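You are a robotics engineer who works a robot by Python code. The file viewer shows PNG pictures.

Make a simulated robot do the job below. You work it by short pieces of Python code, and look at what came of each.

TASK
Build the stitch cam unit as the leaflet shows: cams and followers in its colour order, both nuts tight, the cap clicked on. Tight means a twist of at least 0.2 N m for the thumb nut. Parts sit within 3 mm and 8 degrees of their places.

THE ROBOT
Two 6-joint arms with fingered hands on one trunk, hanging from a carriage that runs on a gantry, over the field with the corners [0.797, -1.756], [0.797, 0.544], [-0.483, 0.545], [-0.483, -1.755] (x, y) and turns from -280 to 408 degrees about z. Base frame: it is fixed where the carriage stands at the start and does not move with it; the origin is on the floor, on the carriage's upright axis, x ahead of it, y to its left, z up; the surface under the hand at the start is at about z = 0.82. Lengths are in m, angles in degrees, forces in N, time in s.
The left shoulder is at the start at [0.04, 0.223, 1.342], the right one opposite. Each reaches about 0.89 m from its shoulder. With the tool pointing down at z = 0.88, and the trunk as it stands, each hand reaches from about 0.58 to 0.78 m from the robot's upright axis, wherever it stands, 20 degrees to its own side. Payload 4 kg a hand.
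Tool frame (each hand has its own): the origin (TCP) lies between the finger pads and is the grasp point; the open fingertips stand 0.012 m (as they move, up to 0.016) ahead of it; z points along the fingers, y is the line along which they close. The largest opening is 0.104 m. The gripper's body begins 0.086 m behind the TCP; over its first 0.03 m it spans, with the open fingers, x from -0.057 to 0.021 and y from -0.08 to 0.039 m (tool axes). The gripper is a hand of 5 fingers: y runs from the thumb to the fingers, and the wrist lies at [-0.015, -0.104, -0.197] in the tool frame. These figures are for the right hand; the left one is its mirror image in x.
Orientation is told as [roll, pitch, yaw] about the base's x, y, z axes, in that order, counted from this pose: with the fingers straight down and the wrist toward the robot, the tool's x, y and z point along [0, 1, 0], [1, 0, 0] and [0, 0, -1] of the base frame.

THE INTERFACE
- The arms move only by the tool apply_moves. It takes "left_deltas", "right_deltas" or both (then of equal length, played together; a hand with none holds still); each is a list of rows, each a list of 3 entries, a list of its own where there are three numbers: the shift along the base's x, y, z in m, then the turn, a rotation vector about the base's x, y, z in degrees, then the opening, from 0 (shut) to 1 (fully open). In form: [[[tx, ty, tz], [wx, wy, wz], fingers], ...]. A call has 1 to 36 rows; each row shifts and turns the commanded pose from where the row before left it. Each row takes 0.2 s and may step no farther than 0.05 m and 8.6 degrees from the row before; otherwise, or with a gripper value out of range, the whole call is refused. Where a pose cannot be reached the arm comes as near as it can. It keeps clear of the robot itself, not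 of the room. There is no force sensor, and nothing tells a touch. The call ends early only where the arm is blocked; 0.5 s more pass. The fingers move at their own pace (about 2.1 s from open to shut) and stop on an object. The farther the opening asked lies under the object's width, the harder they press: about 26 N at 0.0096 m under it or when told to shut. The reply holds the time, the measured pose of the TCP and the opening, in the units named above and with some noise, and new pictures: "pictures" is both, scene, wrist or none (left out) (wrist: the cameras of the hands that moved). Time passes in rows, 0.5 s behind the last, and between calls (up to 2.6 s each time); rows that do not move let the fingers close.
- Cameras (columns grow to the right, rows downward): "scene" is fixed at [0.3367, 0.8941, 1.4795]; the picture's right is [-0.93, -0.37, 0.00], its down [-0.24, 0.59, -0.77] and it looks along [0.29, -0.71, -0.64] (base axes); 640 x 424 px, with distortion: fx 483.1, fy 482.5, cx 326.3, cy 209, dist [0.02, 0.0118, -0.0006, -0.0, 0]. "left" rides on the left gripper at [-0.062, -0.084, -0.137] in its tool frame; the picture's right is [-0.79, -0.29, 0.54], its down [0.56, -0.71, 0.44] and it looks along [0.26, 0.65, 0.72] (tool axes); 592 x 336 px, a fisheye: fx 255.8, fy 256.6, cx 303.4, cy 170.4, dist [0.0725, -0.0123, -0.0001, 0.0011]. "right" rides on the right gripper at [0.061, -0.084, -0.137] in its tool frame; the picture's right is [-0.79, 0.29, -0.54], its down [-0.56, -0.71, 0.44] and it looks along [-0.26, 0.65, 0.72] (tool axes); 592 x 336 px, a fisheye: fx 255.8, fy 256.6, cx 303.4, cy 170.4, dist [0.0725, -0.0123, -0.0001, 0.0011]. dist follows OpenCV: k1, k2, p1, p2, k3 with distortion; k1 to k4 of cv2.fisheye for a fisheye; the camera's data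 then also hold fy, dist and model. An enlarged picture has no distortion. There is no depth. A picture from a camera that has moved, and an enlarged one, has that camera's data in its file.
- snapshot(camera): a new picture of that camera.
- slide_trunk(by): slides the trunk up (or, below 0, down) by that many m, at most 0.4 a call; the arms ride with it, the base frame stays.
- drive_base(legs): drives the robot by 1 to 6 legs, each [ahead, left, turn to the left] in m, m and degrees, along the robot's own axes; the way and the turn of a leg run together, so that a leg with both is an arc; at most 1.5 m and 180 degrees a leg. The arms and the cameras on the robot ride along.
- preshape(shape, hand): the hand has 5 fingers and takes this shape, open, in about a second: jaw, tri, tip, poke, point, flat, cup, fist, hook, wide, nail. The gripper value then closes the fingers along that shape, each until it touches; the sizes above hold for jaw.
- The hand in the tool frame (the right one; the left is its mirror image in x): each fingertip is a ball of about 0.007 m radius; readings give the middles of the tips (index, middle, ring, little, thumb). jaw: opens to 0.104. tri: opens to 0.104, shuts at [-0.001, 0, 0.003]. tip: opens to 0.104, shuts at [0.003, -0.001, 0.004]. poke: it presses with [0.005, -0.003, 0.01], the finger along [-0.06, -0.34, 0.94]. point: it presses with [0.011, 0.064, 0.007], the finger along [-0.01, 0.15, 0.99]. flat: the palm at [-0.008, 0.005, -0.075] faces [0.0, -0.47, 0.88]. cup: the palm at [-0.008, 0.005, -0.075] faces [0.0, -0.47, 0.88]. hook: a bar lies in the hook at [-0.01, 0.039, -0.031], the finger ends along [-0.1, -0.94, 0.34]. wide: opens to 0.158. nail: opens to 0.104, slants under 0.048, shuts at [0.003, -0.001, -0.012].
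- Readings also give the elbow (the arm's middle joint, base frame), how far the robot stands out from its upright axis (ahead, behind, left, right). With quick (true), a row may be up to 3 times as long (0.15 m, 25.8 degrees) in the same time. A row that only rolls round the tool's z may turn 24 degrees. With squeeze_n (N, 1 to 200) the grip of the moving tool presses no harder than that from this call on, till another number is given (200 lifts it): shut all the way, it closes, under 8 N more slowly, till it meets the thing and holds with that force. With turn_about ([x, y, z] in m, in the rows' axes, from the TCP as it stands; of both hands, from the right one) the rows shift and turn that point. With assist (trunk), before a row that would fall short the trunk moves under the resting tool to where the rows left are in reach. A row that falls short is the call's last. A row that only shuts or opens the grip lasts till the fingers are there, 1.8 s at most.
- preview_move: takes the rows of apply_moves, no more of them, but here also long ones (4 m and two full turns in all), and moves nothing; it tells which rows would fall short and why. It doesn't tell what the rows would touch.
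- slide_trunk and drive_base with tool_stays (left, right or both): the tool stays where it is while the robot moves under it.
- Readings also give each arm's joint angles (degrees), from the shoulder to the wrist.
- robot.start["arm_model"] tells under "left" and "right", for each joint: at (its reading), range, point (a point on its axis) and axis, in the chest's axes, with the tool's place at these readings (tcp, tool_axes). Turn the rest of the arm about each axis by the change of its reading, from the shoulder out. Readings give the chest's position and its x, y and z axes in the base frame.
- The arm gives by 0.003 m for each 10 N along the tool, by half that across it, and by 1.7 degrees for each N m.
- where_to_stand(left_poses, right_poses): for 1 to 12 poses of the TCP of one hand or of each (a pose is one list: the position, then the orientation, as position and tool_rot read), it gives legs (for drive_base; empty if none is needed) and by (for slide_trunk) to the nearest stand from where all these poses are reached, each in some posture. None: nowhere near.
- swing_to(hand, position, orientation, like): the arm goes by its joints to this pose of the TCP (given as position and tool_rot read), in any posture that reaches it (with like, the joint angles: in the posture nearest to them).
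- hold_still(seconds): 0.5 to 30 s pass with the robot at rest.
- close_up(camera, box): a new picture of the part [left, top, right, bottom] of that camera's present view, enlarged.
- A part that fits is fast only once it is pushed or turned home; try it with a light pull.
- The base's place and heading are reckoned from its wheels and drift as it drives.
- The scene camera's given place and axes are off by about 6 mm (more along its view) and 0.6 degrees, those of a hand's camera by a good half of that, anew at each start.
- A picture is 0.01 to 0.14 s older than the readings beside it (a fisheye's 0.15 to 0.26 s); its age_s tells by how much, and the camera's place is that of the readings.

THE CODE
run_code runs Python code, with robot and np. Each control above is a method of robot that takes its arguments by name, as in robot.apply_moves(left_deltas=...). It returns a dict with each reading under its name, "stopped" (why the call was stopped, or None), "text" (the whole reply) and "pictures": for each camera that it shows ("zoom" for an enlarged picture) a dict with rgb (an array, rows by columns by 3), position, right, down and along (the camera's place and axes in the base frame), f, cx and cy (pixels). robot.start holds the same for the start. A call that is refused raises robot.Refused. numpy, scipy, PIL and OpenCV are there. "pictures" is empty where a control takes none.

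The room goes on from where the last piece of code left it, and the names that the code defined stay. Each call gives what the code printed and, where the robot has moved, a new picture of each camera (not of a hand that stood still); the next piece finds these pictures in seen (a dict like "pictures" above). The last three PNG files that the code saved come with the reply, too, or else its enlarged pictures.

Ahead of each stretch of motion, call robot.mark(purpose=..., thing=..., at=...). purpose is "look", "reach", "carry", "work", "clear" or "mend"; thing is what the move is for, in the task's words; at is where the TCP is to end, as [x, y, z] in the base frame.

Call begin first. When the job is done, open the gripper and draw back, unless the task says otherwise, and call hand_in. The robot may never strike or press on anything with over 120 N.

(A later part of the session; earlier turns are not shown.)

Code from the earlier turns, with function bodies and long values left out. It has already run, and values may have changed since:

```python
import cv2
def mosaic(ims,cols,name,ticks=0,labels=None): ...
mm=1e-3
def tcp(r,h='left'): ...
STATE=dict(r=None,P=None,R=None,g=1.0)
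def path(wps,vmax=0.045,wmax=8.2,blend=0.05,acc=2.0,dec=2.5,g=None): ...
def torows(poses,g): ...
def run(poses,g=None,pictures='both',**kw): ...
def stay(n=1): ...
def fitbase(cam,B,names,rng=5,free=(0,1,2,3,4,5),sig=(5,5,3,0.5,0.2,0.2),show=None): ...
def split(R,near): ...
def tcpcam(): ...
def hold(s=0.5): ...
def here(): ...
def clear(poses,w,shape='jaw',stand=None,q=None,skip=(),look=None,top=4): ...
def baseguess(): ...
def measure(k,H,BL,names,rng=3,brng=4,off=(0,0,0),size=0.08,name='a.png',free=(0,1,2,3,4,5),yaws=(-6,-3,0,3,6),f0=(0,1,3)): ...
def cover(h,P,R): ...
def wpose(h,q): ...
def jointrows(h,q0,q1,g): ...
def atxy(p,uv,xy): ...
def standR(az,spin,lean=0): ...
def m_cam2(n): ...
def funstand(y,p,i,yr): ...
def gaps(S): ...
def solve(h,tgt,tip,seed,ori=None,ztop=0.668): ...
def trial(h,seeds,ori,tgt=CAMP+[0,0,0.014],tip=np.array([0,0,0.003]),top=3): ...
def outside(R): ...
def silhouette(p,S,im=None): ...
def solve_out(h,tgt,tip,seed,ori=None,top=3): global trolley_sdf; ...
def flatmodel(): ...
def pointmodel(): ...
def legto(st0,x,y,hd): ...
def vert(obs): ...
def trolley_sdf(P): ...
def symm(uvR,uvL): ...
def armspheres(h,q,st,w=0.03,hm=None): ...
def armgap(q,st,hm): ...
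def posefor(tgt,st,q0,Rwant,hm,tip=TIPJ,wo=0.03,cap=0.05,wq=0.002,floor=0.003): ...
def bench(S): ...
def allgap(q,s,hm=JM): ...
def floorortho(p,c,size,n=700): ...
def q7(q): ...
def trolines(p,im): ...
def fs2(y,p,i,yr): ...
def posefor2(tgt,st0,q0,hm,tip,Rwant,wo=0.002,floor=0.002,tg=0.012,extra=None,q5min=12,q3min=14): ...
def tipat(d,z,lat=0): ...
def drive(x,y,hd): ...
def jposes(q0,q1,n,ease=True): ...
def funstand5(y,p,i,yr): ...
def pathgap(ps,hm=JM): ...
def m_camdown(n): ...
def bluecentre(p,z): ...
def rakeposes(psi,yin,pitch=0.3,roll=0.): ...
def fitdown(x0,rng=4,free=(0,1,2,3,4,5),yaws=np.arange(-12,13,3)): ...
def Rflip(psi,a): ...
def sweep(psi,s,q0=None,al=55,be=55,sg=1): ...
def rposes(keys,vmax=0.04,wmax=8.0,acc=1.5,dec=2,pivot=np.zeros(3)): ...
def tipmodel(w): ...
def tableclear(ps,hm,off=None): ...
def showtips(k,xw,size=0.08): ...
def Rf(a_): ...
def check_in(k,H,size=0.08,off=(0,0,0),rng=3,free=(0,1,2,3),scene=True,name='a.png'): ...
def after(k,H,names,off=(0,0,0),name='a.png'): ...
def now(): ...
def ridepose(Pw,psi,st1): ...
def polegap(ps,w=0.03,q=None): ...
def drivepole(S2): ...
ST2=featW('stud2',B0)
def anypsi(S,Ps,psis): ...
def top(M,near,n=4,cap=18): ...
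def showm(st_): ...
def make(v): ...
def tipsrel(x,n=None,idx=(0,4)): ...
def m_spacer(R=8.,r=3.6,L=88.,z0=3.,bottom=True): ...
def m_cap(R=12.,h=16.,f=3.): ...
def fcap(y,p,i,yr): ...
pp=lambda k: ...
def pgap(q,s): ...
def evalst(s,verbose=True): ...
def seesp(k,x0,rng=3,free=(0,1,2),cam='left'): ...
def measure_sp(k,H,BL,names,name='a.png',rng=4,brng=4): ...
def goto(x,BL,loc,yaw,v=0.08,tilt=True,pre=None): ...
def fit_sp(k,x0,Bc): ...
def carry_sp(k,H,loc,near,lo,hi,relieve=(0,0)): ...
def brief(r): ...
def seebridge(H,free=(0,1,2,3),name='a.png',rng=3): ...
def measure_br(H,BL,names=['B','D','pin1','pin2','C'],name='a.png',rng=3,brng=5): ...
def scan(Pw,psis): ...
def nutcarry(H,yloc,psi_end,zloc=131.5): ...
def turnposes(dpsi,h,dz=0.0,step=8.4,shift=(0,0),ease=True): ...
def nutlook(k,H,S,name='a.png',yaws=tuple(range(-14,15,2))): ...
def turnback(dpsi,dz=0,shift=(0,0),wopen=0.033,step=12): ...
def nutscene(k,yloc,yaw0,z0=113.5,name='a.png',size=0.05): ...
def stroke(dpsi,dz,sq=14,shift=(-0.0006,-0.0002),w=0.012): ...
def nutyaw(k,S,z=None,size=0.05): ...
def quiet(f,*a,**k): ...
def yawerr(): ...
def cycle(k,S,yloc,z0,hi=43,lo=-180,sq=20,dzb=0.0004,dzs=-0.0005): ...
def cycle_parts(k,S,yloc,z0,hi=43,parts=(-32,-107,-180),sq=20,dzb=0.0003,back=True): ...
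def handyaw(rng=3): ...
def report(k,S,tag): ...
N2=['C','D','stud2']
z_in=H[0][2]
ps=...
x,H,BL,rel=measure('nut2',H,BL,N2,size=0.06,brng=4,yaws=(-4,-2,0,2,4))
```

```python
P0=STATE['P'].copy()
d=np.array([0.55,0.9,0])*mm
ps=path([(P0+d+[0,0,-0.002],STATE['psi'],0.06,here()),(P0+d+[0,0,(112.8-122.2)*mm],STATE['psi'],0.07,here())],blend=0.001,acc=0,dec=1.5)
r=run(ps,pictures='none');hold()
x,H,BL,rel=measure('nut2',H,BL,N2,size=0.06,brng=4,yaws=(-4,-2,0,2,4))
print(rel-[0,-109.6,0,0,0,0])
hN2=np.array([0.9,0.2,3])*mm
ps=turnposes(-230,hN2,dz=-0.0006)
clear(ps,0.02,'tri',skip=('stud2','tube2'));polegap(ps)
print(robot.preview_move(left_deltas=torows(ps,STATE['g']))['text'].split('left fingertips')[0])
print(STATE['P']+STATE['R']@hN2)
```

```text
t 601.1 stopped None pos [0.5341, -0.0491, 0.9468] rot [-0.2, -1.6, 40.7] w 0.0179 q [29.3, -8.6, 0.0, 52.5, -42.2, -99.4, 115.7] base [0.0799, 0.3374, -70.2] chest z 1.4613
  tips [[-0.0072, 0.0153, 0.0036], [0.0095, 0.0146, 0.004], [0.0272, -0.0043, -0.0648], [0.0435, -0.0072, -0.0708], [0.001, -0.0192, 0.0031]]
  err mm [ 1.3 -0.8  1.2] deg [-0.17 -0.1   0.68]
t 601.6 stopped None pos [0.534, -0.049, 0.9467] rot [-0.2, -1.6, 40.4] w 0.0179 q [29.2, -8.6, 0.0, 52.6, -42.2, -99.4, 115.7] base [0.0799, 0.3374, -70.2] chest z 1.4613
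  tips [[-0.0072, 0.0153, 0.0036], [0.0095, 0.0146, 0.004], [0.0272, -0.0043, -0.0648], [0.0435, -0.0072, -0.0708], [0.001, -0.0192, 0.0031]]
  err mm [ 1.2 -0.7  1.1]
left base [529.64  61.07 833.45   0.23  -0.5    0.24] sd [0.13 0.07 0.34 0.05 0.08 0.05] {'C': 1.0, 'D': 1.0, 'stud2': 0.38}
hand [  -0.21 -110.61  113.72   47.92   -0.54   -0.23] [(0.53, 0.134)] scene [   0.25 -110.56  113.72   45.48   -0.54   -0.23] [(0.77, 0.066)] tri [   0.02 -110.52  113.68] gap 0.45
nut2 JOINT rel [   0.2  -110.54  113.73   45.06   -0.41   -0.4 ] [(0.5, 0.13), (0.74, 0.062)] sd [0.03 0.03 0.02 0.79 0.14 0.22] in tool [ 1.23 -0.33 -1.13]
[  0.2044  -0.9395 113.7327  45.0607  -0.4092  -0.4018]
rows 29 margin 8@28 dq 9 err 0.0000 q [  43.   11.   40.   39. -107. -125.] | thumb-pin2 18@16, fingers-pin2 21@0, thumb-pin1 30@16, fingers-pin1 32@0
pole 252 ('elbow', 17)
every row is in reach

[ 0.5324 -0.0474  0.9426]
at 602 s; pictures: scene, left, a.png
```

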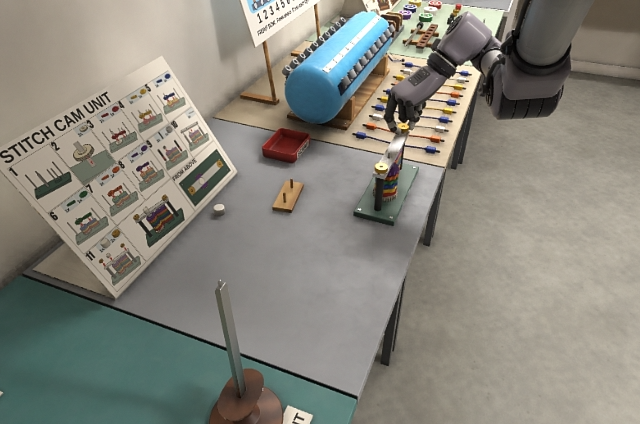

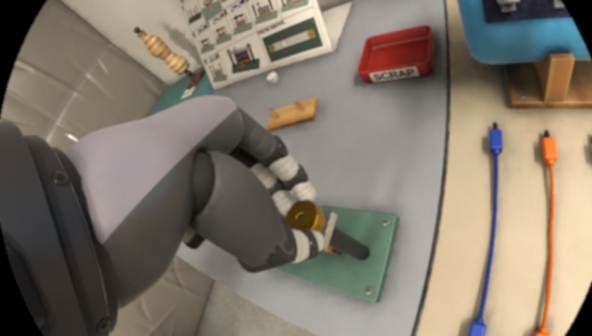

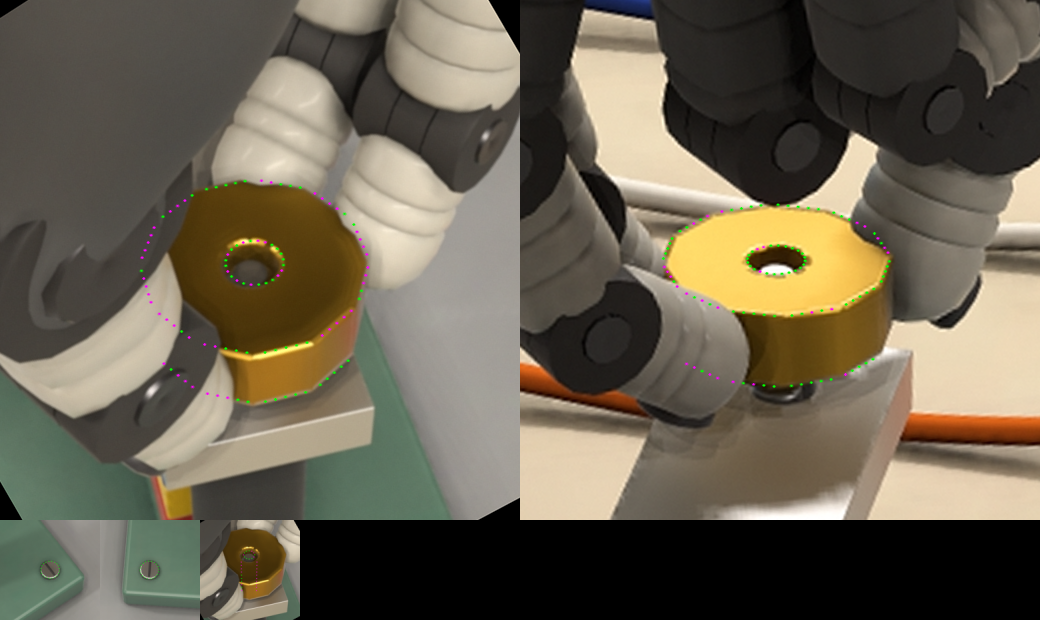

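```python
robot.mark(purpose='work',thing='thumb nut',at=[float(ST2[0]),float(ST2[1]),0.946])
yb=quiet(nutyaw,'nut2',ST2)
r=run(turnposes(-230,hN2,dz=-0.0008,shift=(-0.0003,-0.0003)),0.010/0.104,pictures='none',squeeze_n=18)
yc=nutyaw('nut2',ST2);print('slip',(yc[0]-yb[0]+15)%30-15)
hN=np.array([0.3,-0.6,3])*mm
ps=turnposes(55-STATE['psi'],hN,step=8.4)
print(robot.preview_move(left_deltas=torows(ps,0.3))['text'].split('left fingertips')[0]);clear(ps,0.034,'tri',skip=('stud2','tube2'))
mosaic([yb[2],yc[2]],2,'c.png')
```

```text
t 607.8 stopped None pos [0.5324, -0.0469, 0.9456] rot [0.2, -2.0, 170.3] w 0.0179 q [43.5, 10.8, 0.0, 39.7, 39.3, -107.2, -124.7] base [0.0799, 0.3374, -70.2] chest z 1.4613
  tips [[-0.0072, 0.0153, 0.0036], [0.0099, 0.015, 0.0025], [0.0272, -0.0043, -0.0648], [0.0432, -0.0073, -0.0702], [0.0005, -0.0171, 0.0021]]
  err mm [-0.2 -0.   0.8] deg [-0.14  0.39  0.29]
  nut yaw in hand 8.3 in tool [ 0.6   0.25 -2.18] [(0.62, 0.064)]
slip 2.118561744897981
every row is in reach

rows 31 margin 8@0 dq 9 err 0.0000 q [  35.   -7.   44.  -35. -104.  130.] | thumb-pin2 15@12, fingers-pin2 17@30, fingers-pin1 24@30, thumb-pin1 24@12
at 608 s; pictures: scene, left, c.png
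```

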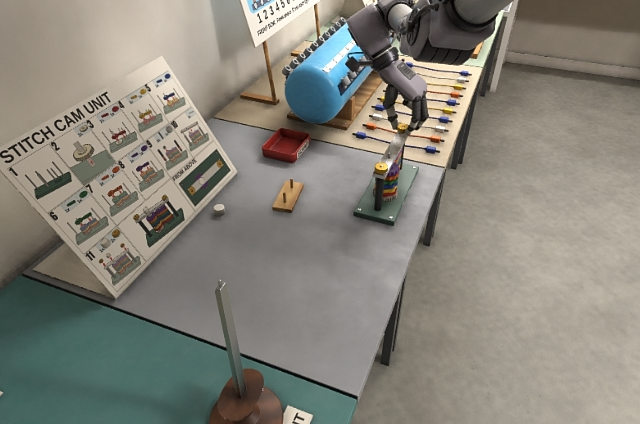

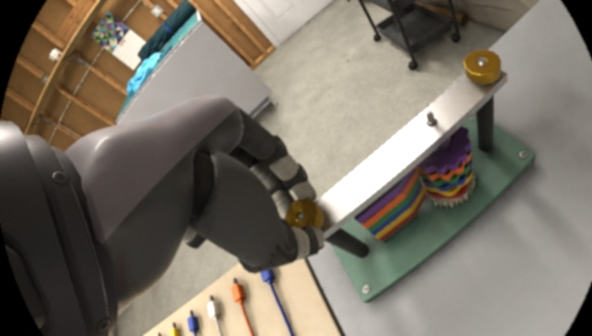

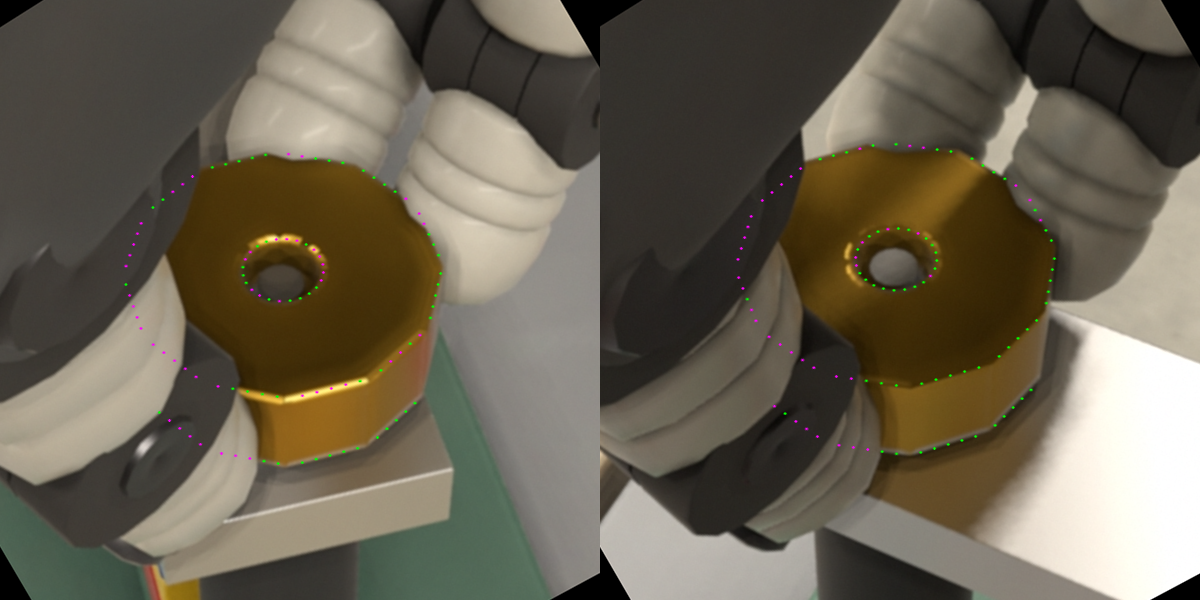

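```python
def cycle2(k,S,yloc,z0,hi=55,lo=-190,sq=20,ztool=-1.5,last=None):
    robot.mark(purpose='work',thing='thumb nut',at=[float(S[0]),float(S[1]),0.944])
    zc=0 if last is None else float(np.clip((ztool-last)*0.6,-1.2,1.2))*mm
    quiet(turnback,hi-STATE['psi'],shift=(0.0003,0.0003),dz=zc)
    rel,ims=quiet(nutscene,k,yloc,0,z0=z0)
    ya=quiet(nutyaw,k,S)
    print('before stroke z %.2f yaw %.1f | open in tool'%(rel[2],rel[3]%30),np.round(ya[1][0]/mm,1),'err',np.round((tcp(STATE['r'])[0]-STATE['P'])/mm,1))
    if abs(rel[2]-z0)>0.35 or np.hypot(*(ya[1][0][:2]-hN[:2]))>0.0035: return rel[2],None,[cv2.resize(ims,(600,600)),ya[2],ya[2]]
    quiet(run,stay(1),0.010/0.104,pictures='none',squeeze_n=sq)
    yb=quiet(nutyaw,k,S)
    r=quiet(run,turnposes(lo-STATE['psi'],hN,dz=-0.00068*(hi-lo)/245,shift=(-0.0003,-0.0003)),pictures='none')
    yc=quiet(nutyaw,k,S)
    slip=(yc[0]-yb[0]+15)%30-15
    print('   slip %.1f | in tool'%slip,np.round(yb[1][0]/mm,1),np.round(yc[1][0]/mm,1),'yawerr %.2f w %.4f'%(yawerr(),r['left_gripper_width']),r['stopped'],r['clock'],'err',np.round((tcp(r)[0]-STATE['P'])/mm,1),r['left_fingertips'][:2],r['left_fingertips'][4])
    return rel[2],(slip,(yb[1][0][2]+yc[1][0][2])/2/mm),[cv2.resize(ims,(600,600)),yb[2],yc[2]]
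ims=[];z=113.6;last=-1.7
for i in range(2):
    z,o,im=cycle2('nut2',ST2,-109.6,z,last=last);ims+=im;z-=0.68
    if o is None or abs(o[0])>8 or yawerr()>0.75: break
    last=o[1]
mosaic(ims,3,'c.png')
```

```text
before stroke z 113.61 yaw 29.4 | open in tool [ 1.8 -1.1 -0.4] err [ 1.6 -0.3  1.9]
   slip 5.2 | in tool [ 0.6 -1.3 -2.7] [-0.8 -1.2 -2.9] yawerr 0.41 w 0.0173 None 622.5 err [-1.3 -2.5  2.1] [[-0.0068, 0.0155, 0.0035], [0.0101, 0.0132, 0.0043]] [0.0001, -0.0187, 0.004]
before stroke z 113.03 yaw 29.7 | open in tool [ 1.8 -2.3 -0.5] err [0.4 0.3 1.2]
   slip -0.9 | in tool [ 0.3 -2.5 -4.4] [ 1.2 -1.2 -3.2] yawerr 0.50 w 0.0171 None 636.8 err [-0.3 -0.9  0.4] [[-0.0072, 0.014, 0.0043], [0.0099, 0.0143, 0.0032]] [0.0005, -0.0177, 0.0029]
at 637 s; pictures: scene, c.png
```

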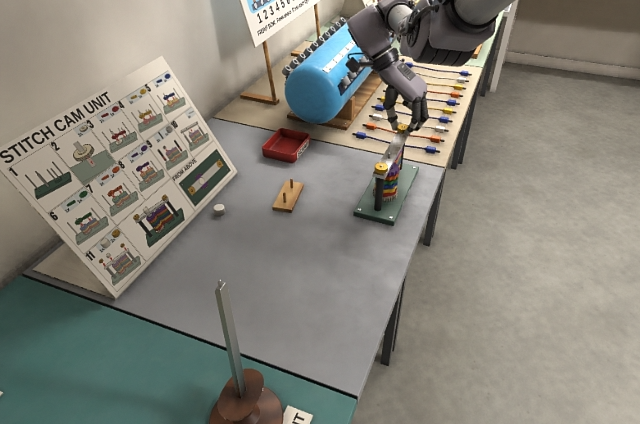

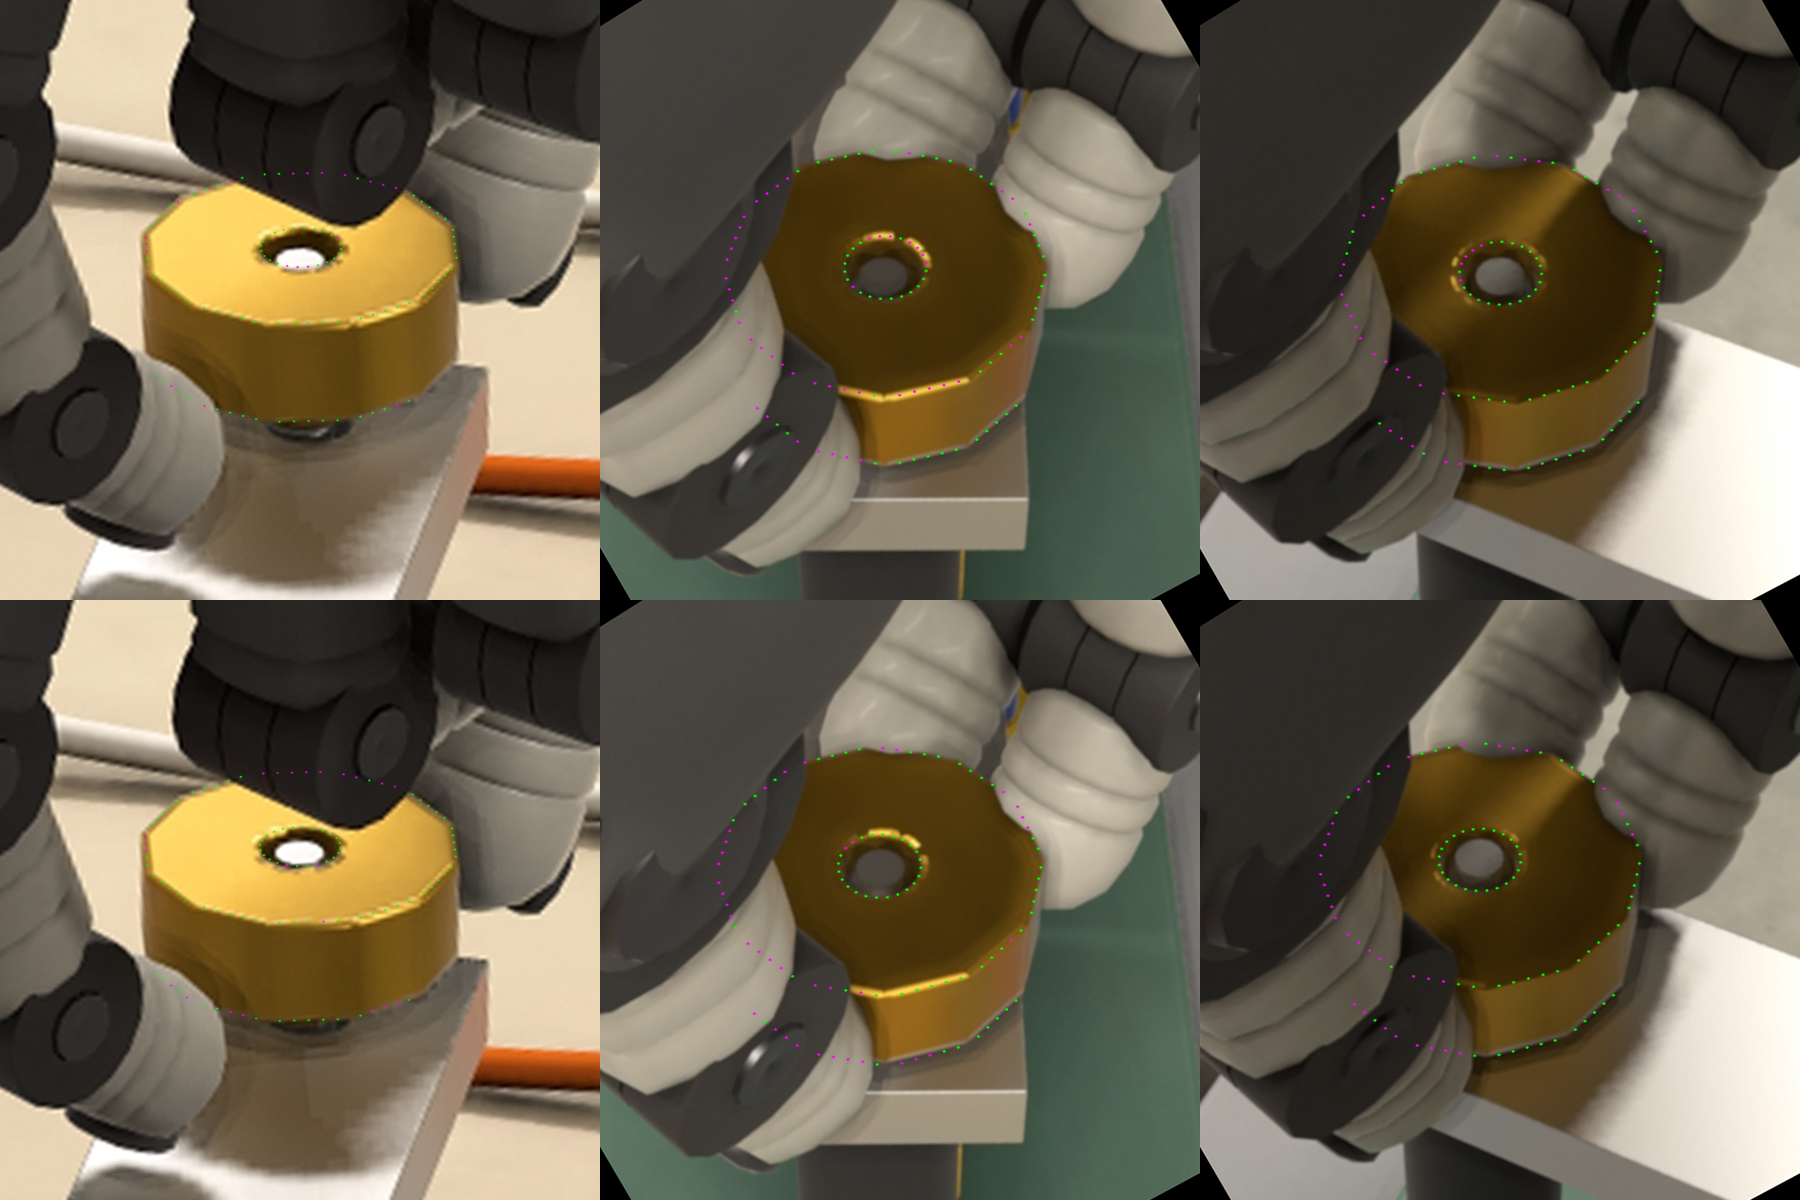

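```python
ims=[];z=112.35
for zc in (0.0,0.5):
    z,o,im=cycle2('nut2',ST2,-109.6,z,ztool=zc/0.6,last=0.0);ims+=im;z-=0.68
    if o is None or abs(o[0])>8 or yawerr()>0.75: break
mosaic(ims,3,'c.png')
```

```text
before stroke z 112.27 yaw 24.3 | open in tool [ 0.9 -1.9  0.1] err [0.8 0.3 0.2]
   slip -1.4 | in tool [-0.3 -0.7 -1.5] [-0.8 -1.1 -1.6] yawerr 0.41 w 0.0163 None 651.4 err [-1.3 -0.7  0.7] [[-0.0072, 0.0144, 0.0044], [0.0096, 0.0128, 0.0037]] [0.0008, -0.018, 0.0019]
before stroke z 111.58 yaw 19.0 | open in tool [ 0.5 -1.6  0.8] err [-0.4  1.2  1.2]
   slip 0.6 | in tool [ 0.  -1.8 -1.7] [1.9 0.2 0.3] yawerr 0.21 w 0.0184 None 665.8 err [-0.9 -0.   1.3] [[-0.0077, 0.0139, 0.0043], [0.0095, 0.0154, 0.0041]] [0.001, -0.0186, 0.0028]
at 666 s; pictures: scene, c.png
```

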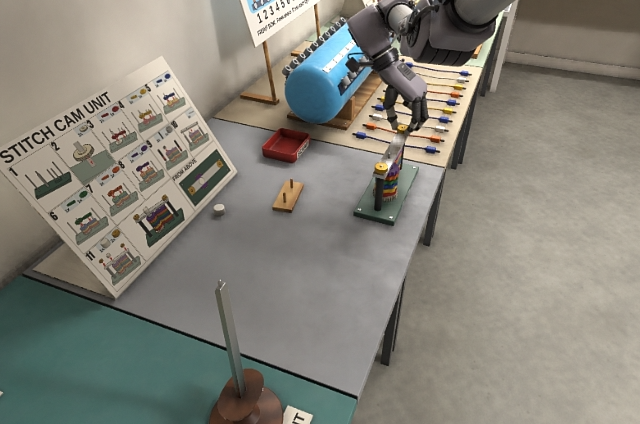

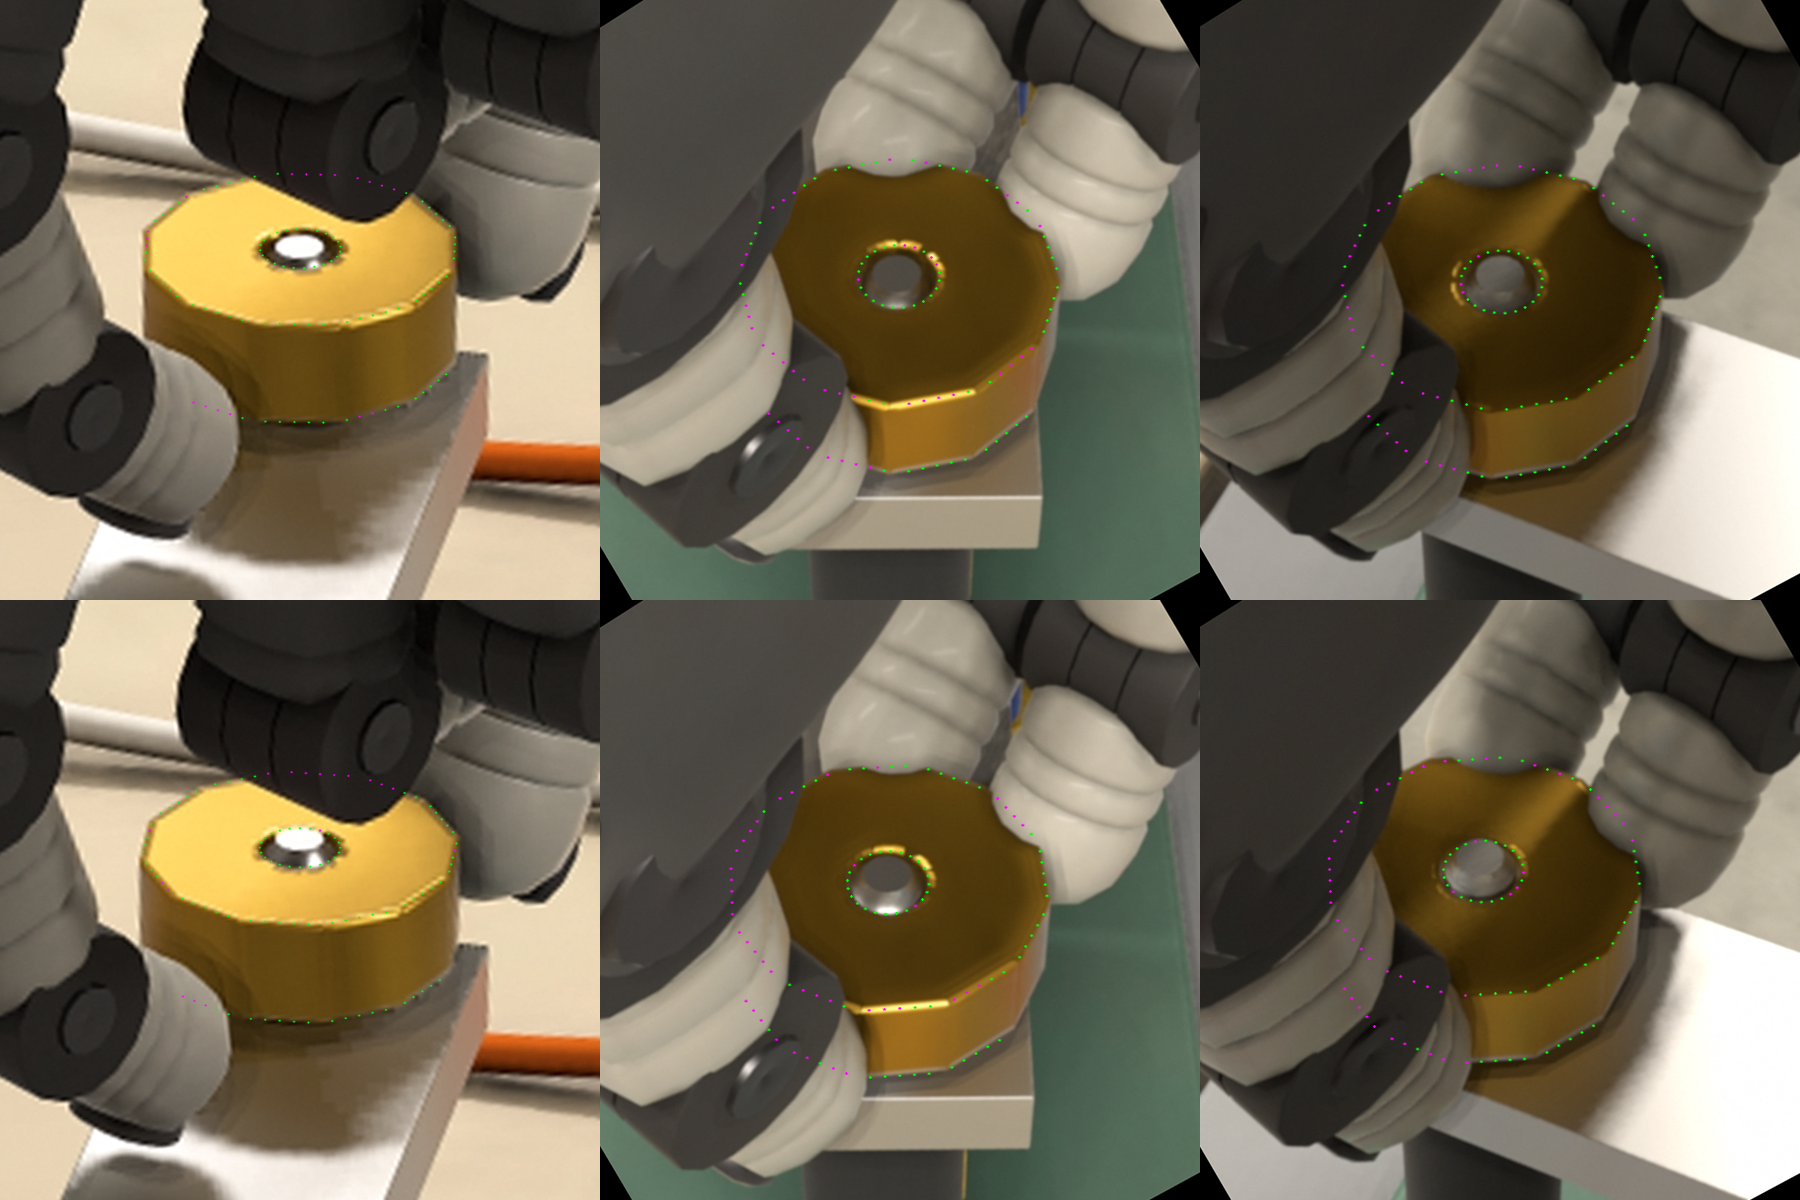

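```python
def state(k,S,tag):
    r=STATE['r'];yc=quiet(nutyaw,k,S)
    print(tag,'psi %.0f yawerr %.2f nut in hand %.1f in tool'%(STATE['psi'],yawerr(),yc[0]),np.round(yc[1][0]/mm,1),'err',np.round((tcp(r)[0]-STATE['P'])/mm,1),'w',r['left_gripper_width'],r['left_fingertips'][:2],r['left_fingertips'][4])
    return yc
robot.mark(purpose='work',thing='thumb nut',at=[float(ST2[0]),float(ST2[1]),0.944])
quiet(turnback,55-STATE['psi'],shift=(0.0003,0.0003),dz=0.0)
rel,im=nutscene('nut2',-109.6,0,z0=110.9);ims=[cv2.resize(im,(600,600))]
state('nut2',ST2,'open')
if 110.7<rel[2]<111.2:
    quiet(run,stay(1),0.0,pictures='none',squeeze_n=30)
    y0=state('nut2',ST2,'shut');ims.append(y0[2])
    first=min(245,(rel[2]-110.35)*360)
    quiet(run,turnposes(-first,hN,dz=-first/360*mm,shift=(-0.0003,-0.0003)),pictures='none')
    y1=state('nut2',ST2,'turn');ims.append(y1[2])
    while STATE['psi']>-189 and STATE['r']['left_fingertips'][4][0]>-0.0018 and yawerr()<0.75 and abs((y1[0]-y0[0]+15)%30-15)<8:
        d=max(-16,-190-STATE['psi'])
        quiet(run,turnposes(d,hN,ease=False),pictures='none')
        y1=state('nut2',ST2,'turn');ims.append(y1[2])
while len(ims)%3: ims.append(np.zeros((600,600,3),np.uint8))
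mosaic(ims,3,'c.png')
```

```text
scene [  -0.   -109.6   110.95  -16.67    0.      0.  ] [(0.79, 0.096)]
open psi 55 yawerr 0.59 nut in hand -12.0 in tool [-0.1 -0.9  1.2] err [-1.8  0.5  2. ] w 0.0339 [[-0.0083, 0.0231, 0.0043], [0.0102, 0.0238, 0.0035]] [-0.0004, -0.0239, 0.0024]
shut psi 55 yawerr 0.39 nut in hand -12.1 in tool [-0.9 -2.1  0.1] err [-2.   0.2  1.9] w 0.0192 [[-0.007, 0.0157, 0.0037], [0.01, 0.0136, 0.005]] [0.0003, -0.0187, 0.0022]
!! clock: 679.4
left_position: [0.5306, -0.0488, 0.9464]
left_tool_rot: [0.3, -2.1, -162.3]
left_gripper_width: 0.014
left_shape: tri
left_fingertips: [[-0.0072, 0.0154, 0.0043], [0.01, 0.0121, 0.0036], [0.027, -0.0042, -0.066], [0.0431, -0.0067, -0.0713], [-0.0008, -0.0182, 0.0029]]
left_joint angles: [30.0, 15.4, 0.0, 62.9, 52.2, -98.3, -94.8]
left_elbow: [0.4521, 0.2239, 1.1877]
right_position: [-0.1381, 0.0819, 1.1941]
right_tool_rot: [-171.5, 76.0, 65.9]
right_gripper_width: 0.1037
right_shape: jaw
right_fingertips: [[0.0109, 0.057, 0.0029], [-0.0099, 0.0589, 0.0039], [-0.0305, 0.059, 0.0004], [-0.0545, 0.0557, -0.0183], [-0.0001, -0.0591, 0.0027]]
right_joint angles: [-38.4, 100.0, 0.0, 1
t 679.4 stopped None pos [0.5306, -0.0488, 0.9464] rot [0.3, -2.1, -162.3] w 0.014 q [30.0, 15.4, 0.0, 62.9, 52.2, -98.3, -94.8] base [0.0799, 0.3374, -70.2] chest z 1.4613
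  tips [[-0.0072, 0.0154, 0.0043], [0.01, 0.0121, 0.0036], [0.027, -0.0042, -0.066], [0.0431, -0.0067, -0.0713], [-0.0008, -0.0182, 0.0029]]
  err mm [-1.8 -1.7  3.6] deg [-0.43  0.35  0.26]

turn psi -163 yawerr 0.26 nut in hand -12.5 in tool [-2.  -1.5 -0.3] err [-1.8 -1.7  3.6] w 0.014 [[-0.0072, 0.0154, 0.0043], [0.01, 0.0121, 0.0036]] [-0.0008, -0.0182, 0.0029]
!! clock: 680.1
left_position: [0.5302, -0.049, 0.9461]
left_tool_rot: [0.7, -2.1, -178.2]
left_gripper_width: 0.0143
left_shape: tri
left_fingertips: [[-0.0072, 0.0154, 0.0043], [0.0105, 0.0107, 0.0046], [0.027, -0.0042, -0.066], [0.0431, -0.0067, -0.0713], [-0.0011, -0.0182, 0.0015]]
left_joint angles: [37.4, 12.9, 0.0, 50.6, 46.3, -104.6, -112.0]
left_elbow: [0.4482, 0.1851, 1.2121]
right_position: [-0.1382, 0.0818, 1.1942]
right_tool_rot: [-171.5, 76.0, 65.9]
right_gripper_width: 0.1037
right_shape: jaw
right_fingertips: [[0.0109, 0.057, 0.0029], [-0.0099, 0.0589, 0.0039], [-0.0305, 0.059, 0.0004], [-0.0545, 0.0557, -0.0183], [-0.0001, -0.0591, 0.0027]]
right_joint angles: [-38.4, 100.0, 0.
t 680.1 stopped None pos [0.5302, -0.049, 0.9461] rot [0.7, -2.1, -178.2] w 0.0143 q [37.4, 12.9, 0.0, 50.6, 46.3, -104.6, -112.0] base [0.0799, 0.3374, -70.2] chest z 1.4613
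  tips [[-0.0072, 0.0154, 0.0043], [0.0105, 0.0107, 0.0046], [0.027, -0.0042, -0.066], [0.0431, -0.0067, -0.0713], [-0.0011, -0.0182, 0.0015]]
  err mm [-2.3 -2.   3.3] deg [-0.72  0.44  0.37]

turn psi -179 yawerr 0.37 nut in hand -12.4 in tool [-2.3 -1.6 -0.5] err [-2.3 -2.   3.3] w 0.0143 [[-0.0072, 0.0154, 0.0043], [0.0105, 0.0107, 0.0046]] [-0.0011, -0.0182, 0.0015]
!! clock: 681.0
left_position: [0.5307, -0.0507, 0.9457]
left_tool_rot: [0.6, -1.9, 170.2]
left_gripper_width: 0.0143
left_shape: tri
left_fingertips: [[-0.0072, 0.0154, 0.0043], [0.0105, 0.0107, 0.0046], [0.027, -0.0042, -0.066], [0.0431, -0.0067, -0.0713], [-0.0011, -0.0182, 0.0015]]
left_joint angles: [43.5, 10.6, 0.0, 39.5, 39.3, -106.9, -125.0]
left_elbow: [0.4477, 0.1585, 1.2365]
right_position: [-0.1383, 0.082, 1.1941]
right_tool_rot: [-171.6, 75.8, 66.0]
right_gripper_width: 0.1037
right_shape: jaw
right_fingertips: [[0.0109, 0.057, 0.0029], [-0.0099, 0.0589, 0.0039], [-0.0305, 0.059, 0.0004], [-0.0545, 0.0557, -0.0183], [-0.0001, -0.0591, 0.0027]]
right_joint angles: [-38.4, 100.0, 0.0
t 681.0 stopped None pos [0.5307, -0.0507, 0.9457] rot [0.6, -1.9, 170.2] w 0.0143 q [43.5, 10.6, 0.0, 39.5, 39.3, -106.9, -125.0] base [0.0799, 0.3374, -70.2] chest z 1.4613
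  tips [[-0.0072, 0.0154, 0.0043], [0.0105, 0.0107, 0.0046], [0.027, -0.0042, -0.066], [0.0431, -0.0067, -0.0713], [-0.0011, -0.0182, 0.0015]]
  err mm [-1.9 -3.8  2.9] deg [-0.55  0.36  0.22]

turn psi -190 yawerr 0.22 nut in hand -11.5 in tool [-2.5 -1.5 -0.4] err [-1.9 -3.8  2.9] w 0.0143 [[-0.0072, 0.0154, 0.0043], [0.0105, 0.0107, 0.0046]] [-0.0011, -0.0182, 0.0015]
at 681 s; pictures: scene, left, c.png
```

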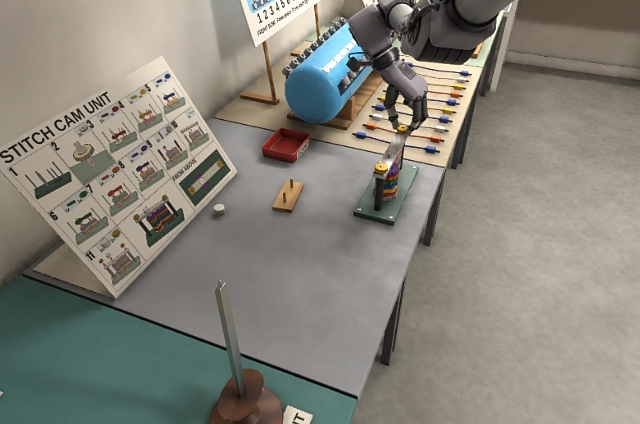

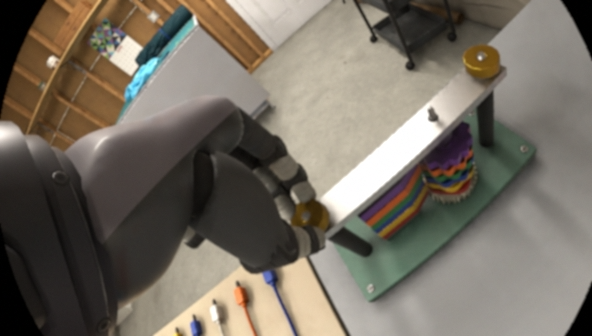

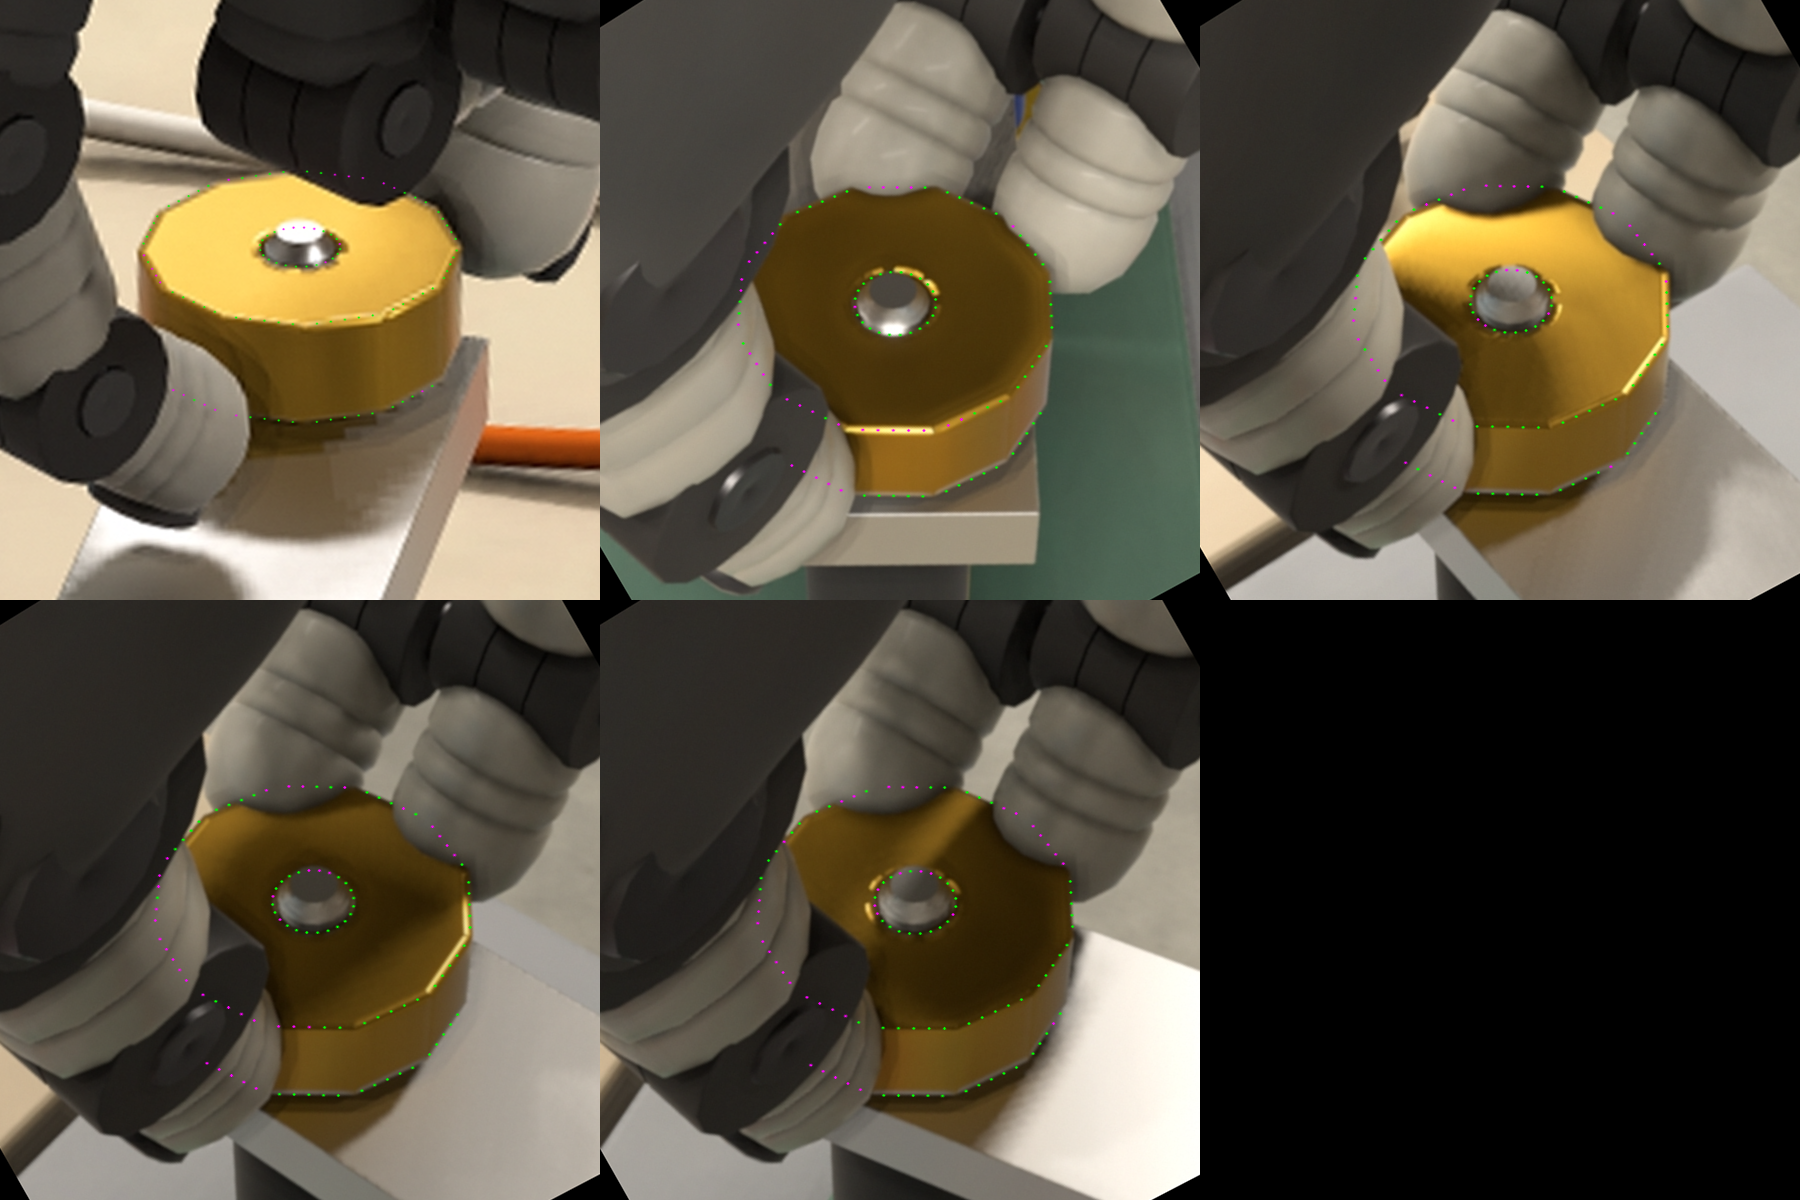

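```python
robot.mark(purpose='work',thing='thumb nut',at=[float(ST2[0]),float(ST2[1]),0.944])
quiet(run,stay(1),0.034/0.104,pictures='none')
o=state('nut2',ST2,'open')
d=STATE['R']@np.array([o[1][0][0]-0.0000,o[1][0][1]+0.0008,0])
dzz=-np.clip((o[1][0][2]+0.0002)*0.8,-0.001,0.002)
print(d,dzz)
quiet(run,turnposes(40-STATE['psi'],hN,dz=dzz,step=12,shift=(0.5*d[0],0.5*d[1])),pictures='none',quick=True)
rel,im=nutscene('nut2',-109.6,0,z0=110.3);print(rel[3]%30)
o=state('nut2',ST2,'open')
mosaic([cv2.resize(im,(600,600)),o[2]],2,'c.png')
```

```text
open psi -190 yawerr 0.30 nut in hand -12.4 in tool [ 0.8 -0.5 -0.3] err [-0.5  0.6  3. ] w 0.0355 [[-0.0083, 0.024, 0.0052], [0.0098, 0.0244, 0.0045]] [-0.0004, -0.0266, 0.0034]
[-0.0004 -0.0008  0.    ] 6.962073313997846e-05
scene [   0.02 -109.6   110.23  -23.18    0.      0.  ] [(0.86, 0.068)]
6.817259344193406
open psi 40 yawerr 0.40 nut in hand -1.7 in tool [-0.2 -0.4  2.3] err [-0.1 -0.3  2.7] w 0.0355 [[-0.0083, 0.024, 0.0052], [0.0098, 0.0244, 0.0045]] [-0.0004, -0.0266, 0.0034]
at 687 s; pictures: scene, left, c.png
```

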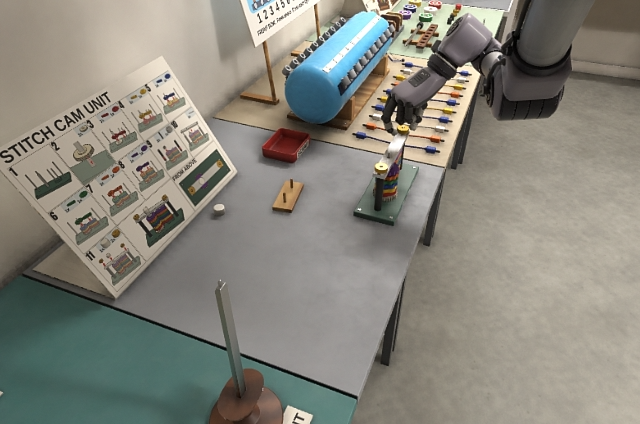

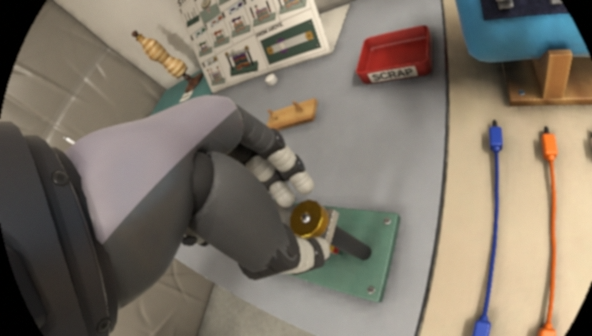

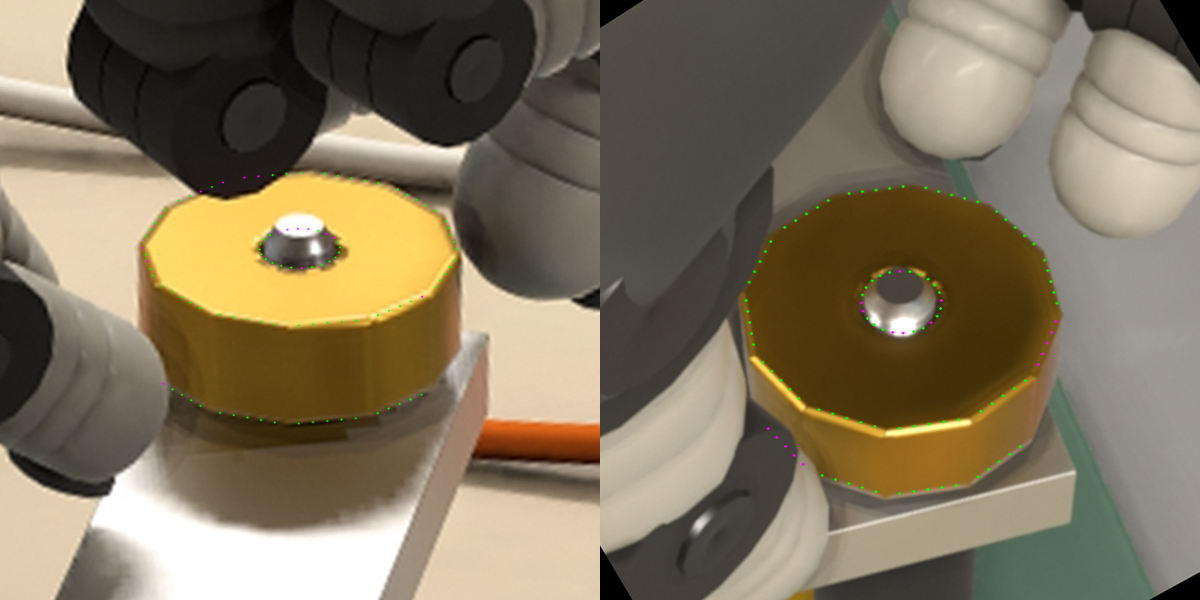

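```python
STATE['P']=STATE['P']+np.array([0,0,0.002])  # re-sync my record of the aim with the readings
def trueyaw():
    B=quiet(fitbase,'left',baseguess(),['C','D'],rng=5,free=(0,1,2,3))[0]
    return split(tcpcam()[1],STATE['psi'])[0]-B[3]
def rep2(tag):
    ty=trueyaw();yc=state('nut2',ST2,tag+' true-cmd %.2f'%(ty-STATE['psi']));print('      nut vs base %.1f'%((ty+yc[0])%30))
    return ty-STATE['psi'],yc
robot.mark(purpose='work',thing='thumb nut',at=[float(ST2[0]),float(ST2[1]),0.944])
P1=STATE['P']+[0,0,-0.0026]
quiet(run,[(P1,STATE['R'],STATE['psi'])]*3,[STATE['g'],0,0],pictures='none',squeeze_n=30)
t0,y0=rep2('shut');ims=[y0[2]]
for i in range(7):
    quiet(run,turnposes(-12,hN,ease=False),pictures='none')
    t1,y1=rep2('turn');ims.append(y1[2])
    if t1-t0>1.3 or STATE['r']['left_fingertips'][4][0]<-0.0035 or abs((y1[0]-y0[0]+15)%30-15)>13: break
while len(ims)%3: ims.append(np.zeros((600,600,3),np.uint8))
mosaic(ims,3,'c.png')
```

```text
shut true-cmd 0.23 psi 40 yawerr 0.30 nut in hand -0.9 in tool [-0.7 -2.4 -1.7] err [-0.6  0.7  0.8] w 0.0161 [[-0.0069, 0.0142, 0.0045], [0.0097, 0.0106, 0.0031]] [-0.0003, -0.0201, 0.0025]
      nut vs base 9.3
turn true-cmd 1.12 psi 28 yawerr 0.50 nut in hand 3.7 in tool [-1.7 -1.9 -2. ] err [-0.7  1.   0.9] w 0.0143 [[-0.0071, 0.0133, 0.0052], [0.0097, 0.0106, 0.0031]] [-0.0003, -0.0201, 0.0025]
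      nut vs base 2.8
turn true-cmd 1.20 psi 16 yawerr 0.31 nut in hand 4.4 in tool [-1.4 -1.3 -1.4] err [-0.5  0.9  1. ] w 0.014 [[-0.0071, 0.0133, 0.0052], [0.0097, 0.0106, 0.0031]] [-0.0016, -0.0186, 0.0026]
      nut vs base 21.6
turn true-cmd -0.23 psi 4 yawerr 0.39 nut in hand 1.1 in tool [-1.6 -1.7 -2. ] err [-0.2  0.6  0.9] w 0.0137 [[-0.0071, 0.0133, 0.0052], [0.0097, 0.0106, 0.0031]] [-0.0008, -0.0196, 0.0021]
      nut vs base 4.9
turn true-cmd 0.59 psi -8 yawerr 0.70 nut in hand 9.6 in tool [-1.3 -1.5 -1.6] err [-0.6  0.1 -0.1] w 0.0136 [[-0.0071, 0.0133, 0.0052], [0.0097, 0.0106, 0.0031]] [-0.0008, -0.0196, 0.0021]
      nut vs base 2.2
turn true-cmd 1.40 psi -20 yawerr 0.70 nut in hand 3.9 in tool [-0.8 -0.6 -0.2] err [-0.3 -0.1 -0. ] w 0.0134 [[-0.0071, 0.0133, 0.0052], [0.0097, 0.0106, 0.0031]] [-0.0007, -0.0193, 0.0023]
      nut vs base 15.3
turn true-cmd 1.09 psi -32 yawerr 0.71 nut in hand 5.8 in tool [-2.2 -2.  -2.3] err [ 1.2  0.5 -0. ] w 0.0134 [[-0.0071, 0.0133, 0.0052], [0.0099, 0.0102, 0.0027]] [-0.002, -0.0191, 0.0013]
      nut vs base 4.9
turn true-cmd -0.39 psi -44 yawerr 0.80 nut in hand 10.4 in tool [-2.7 -2.6 -4. ] err [ 1.2  0.2 -0.1] w 0.0139 [[-0.0065, 0.0156, 0.0049], [0.0099, 0.0102, 0.0027]] [-0.0022, -0.0175, 0.0019]
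      nut vs base 26.0
at 694 s; pictures: scene, left, c.png
```

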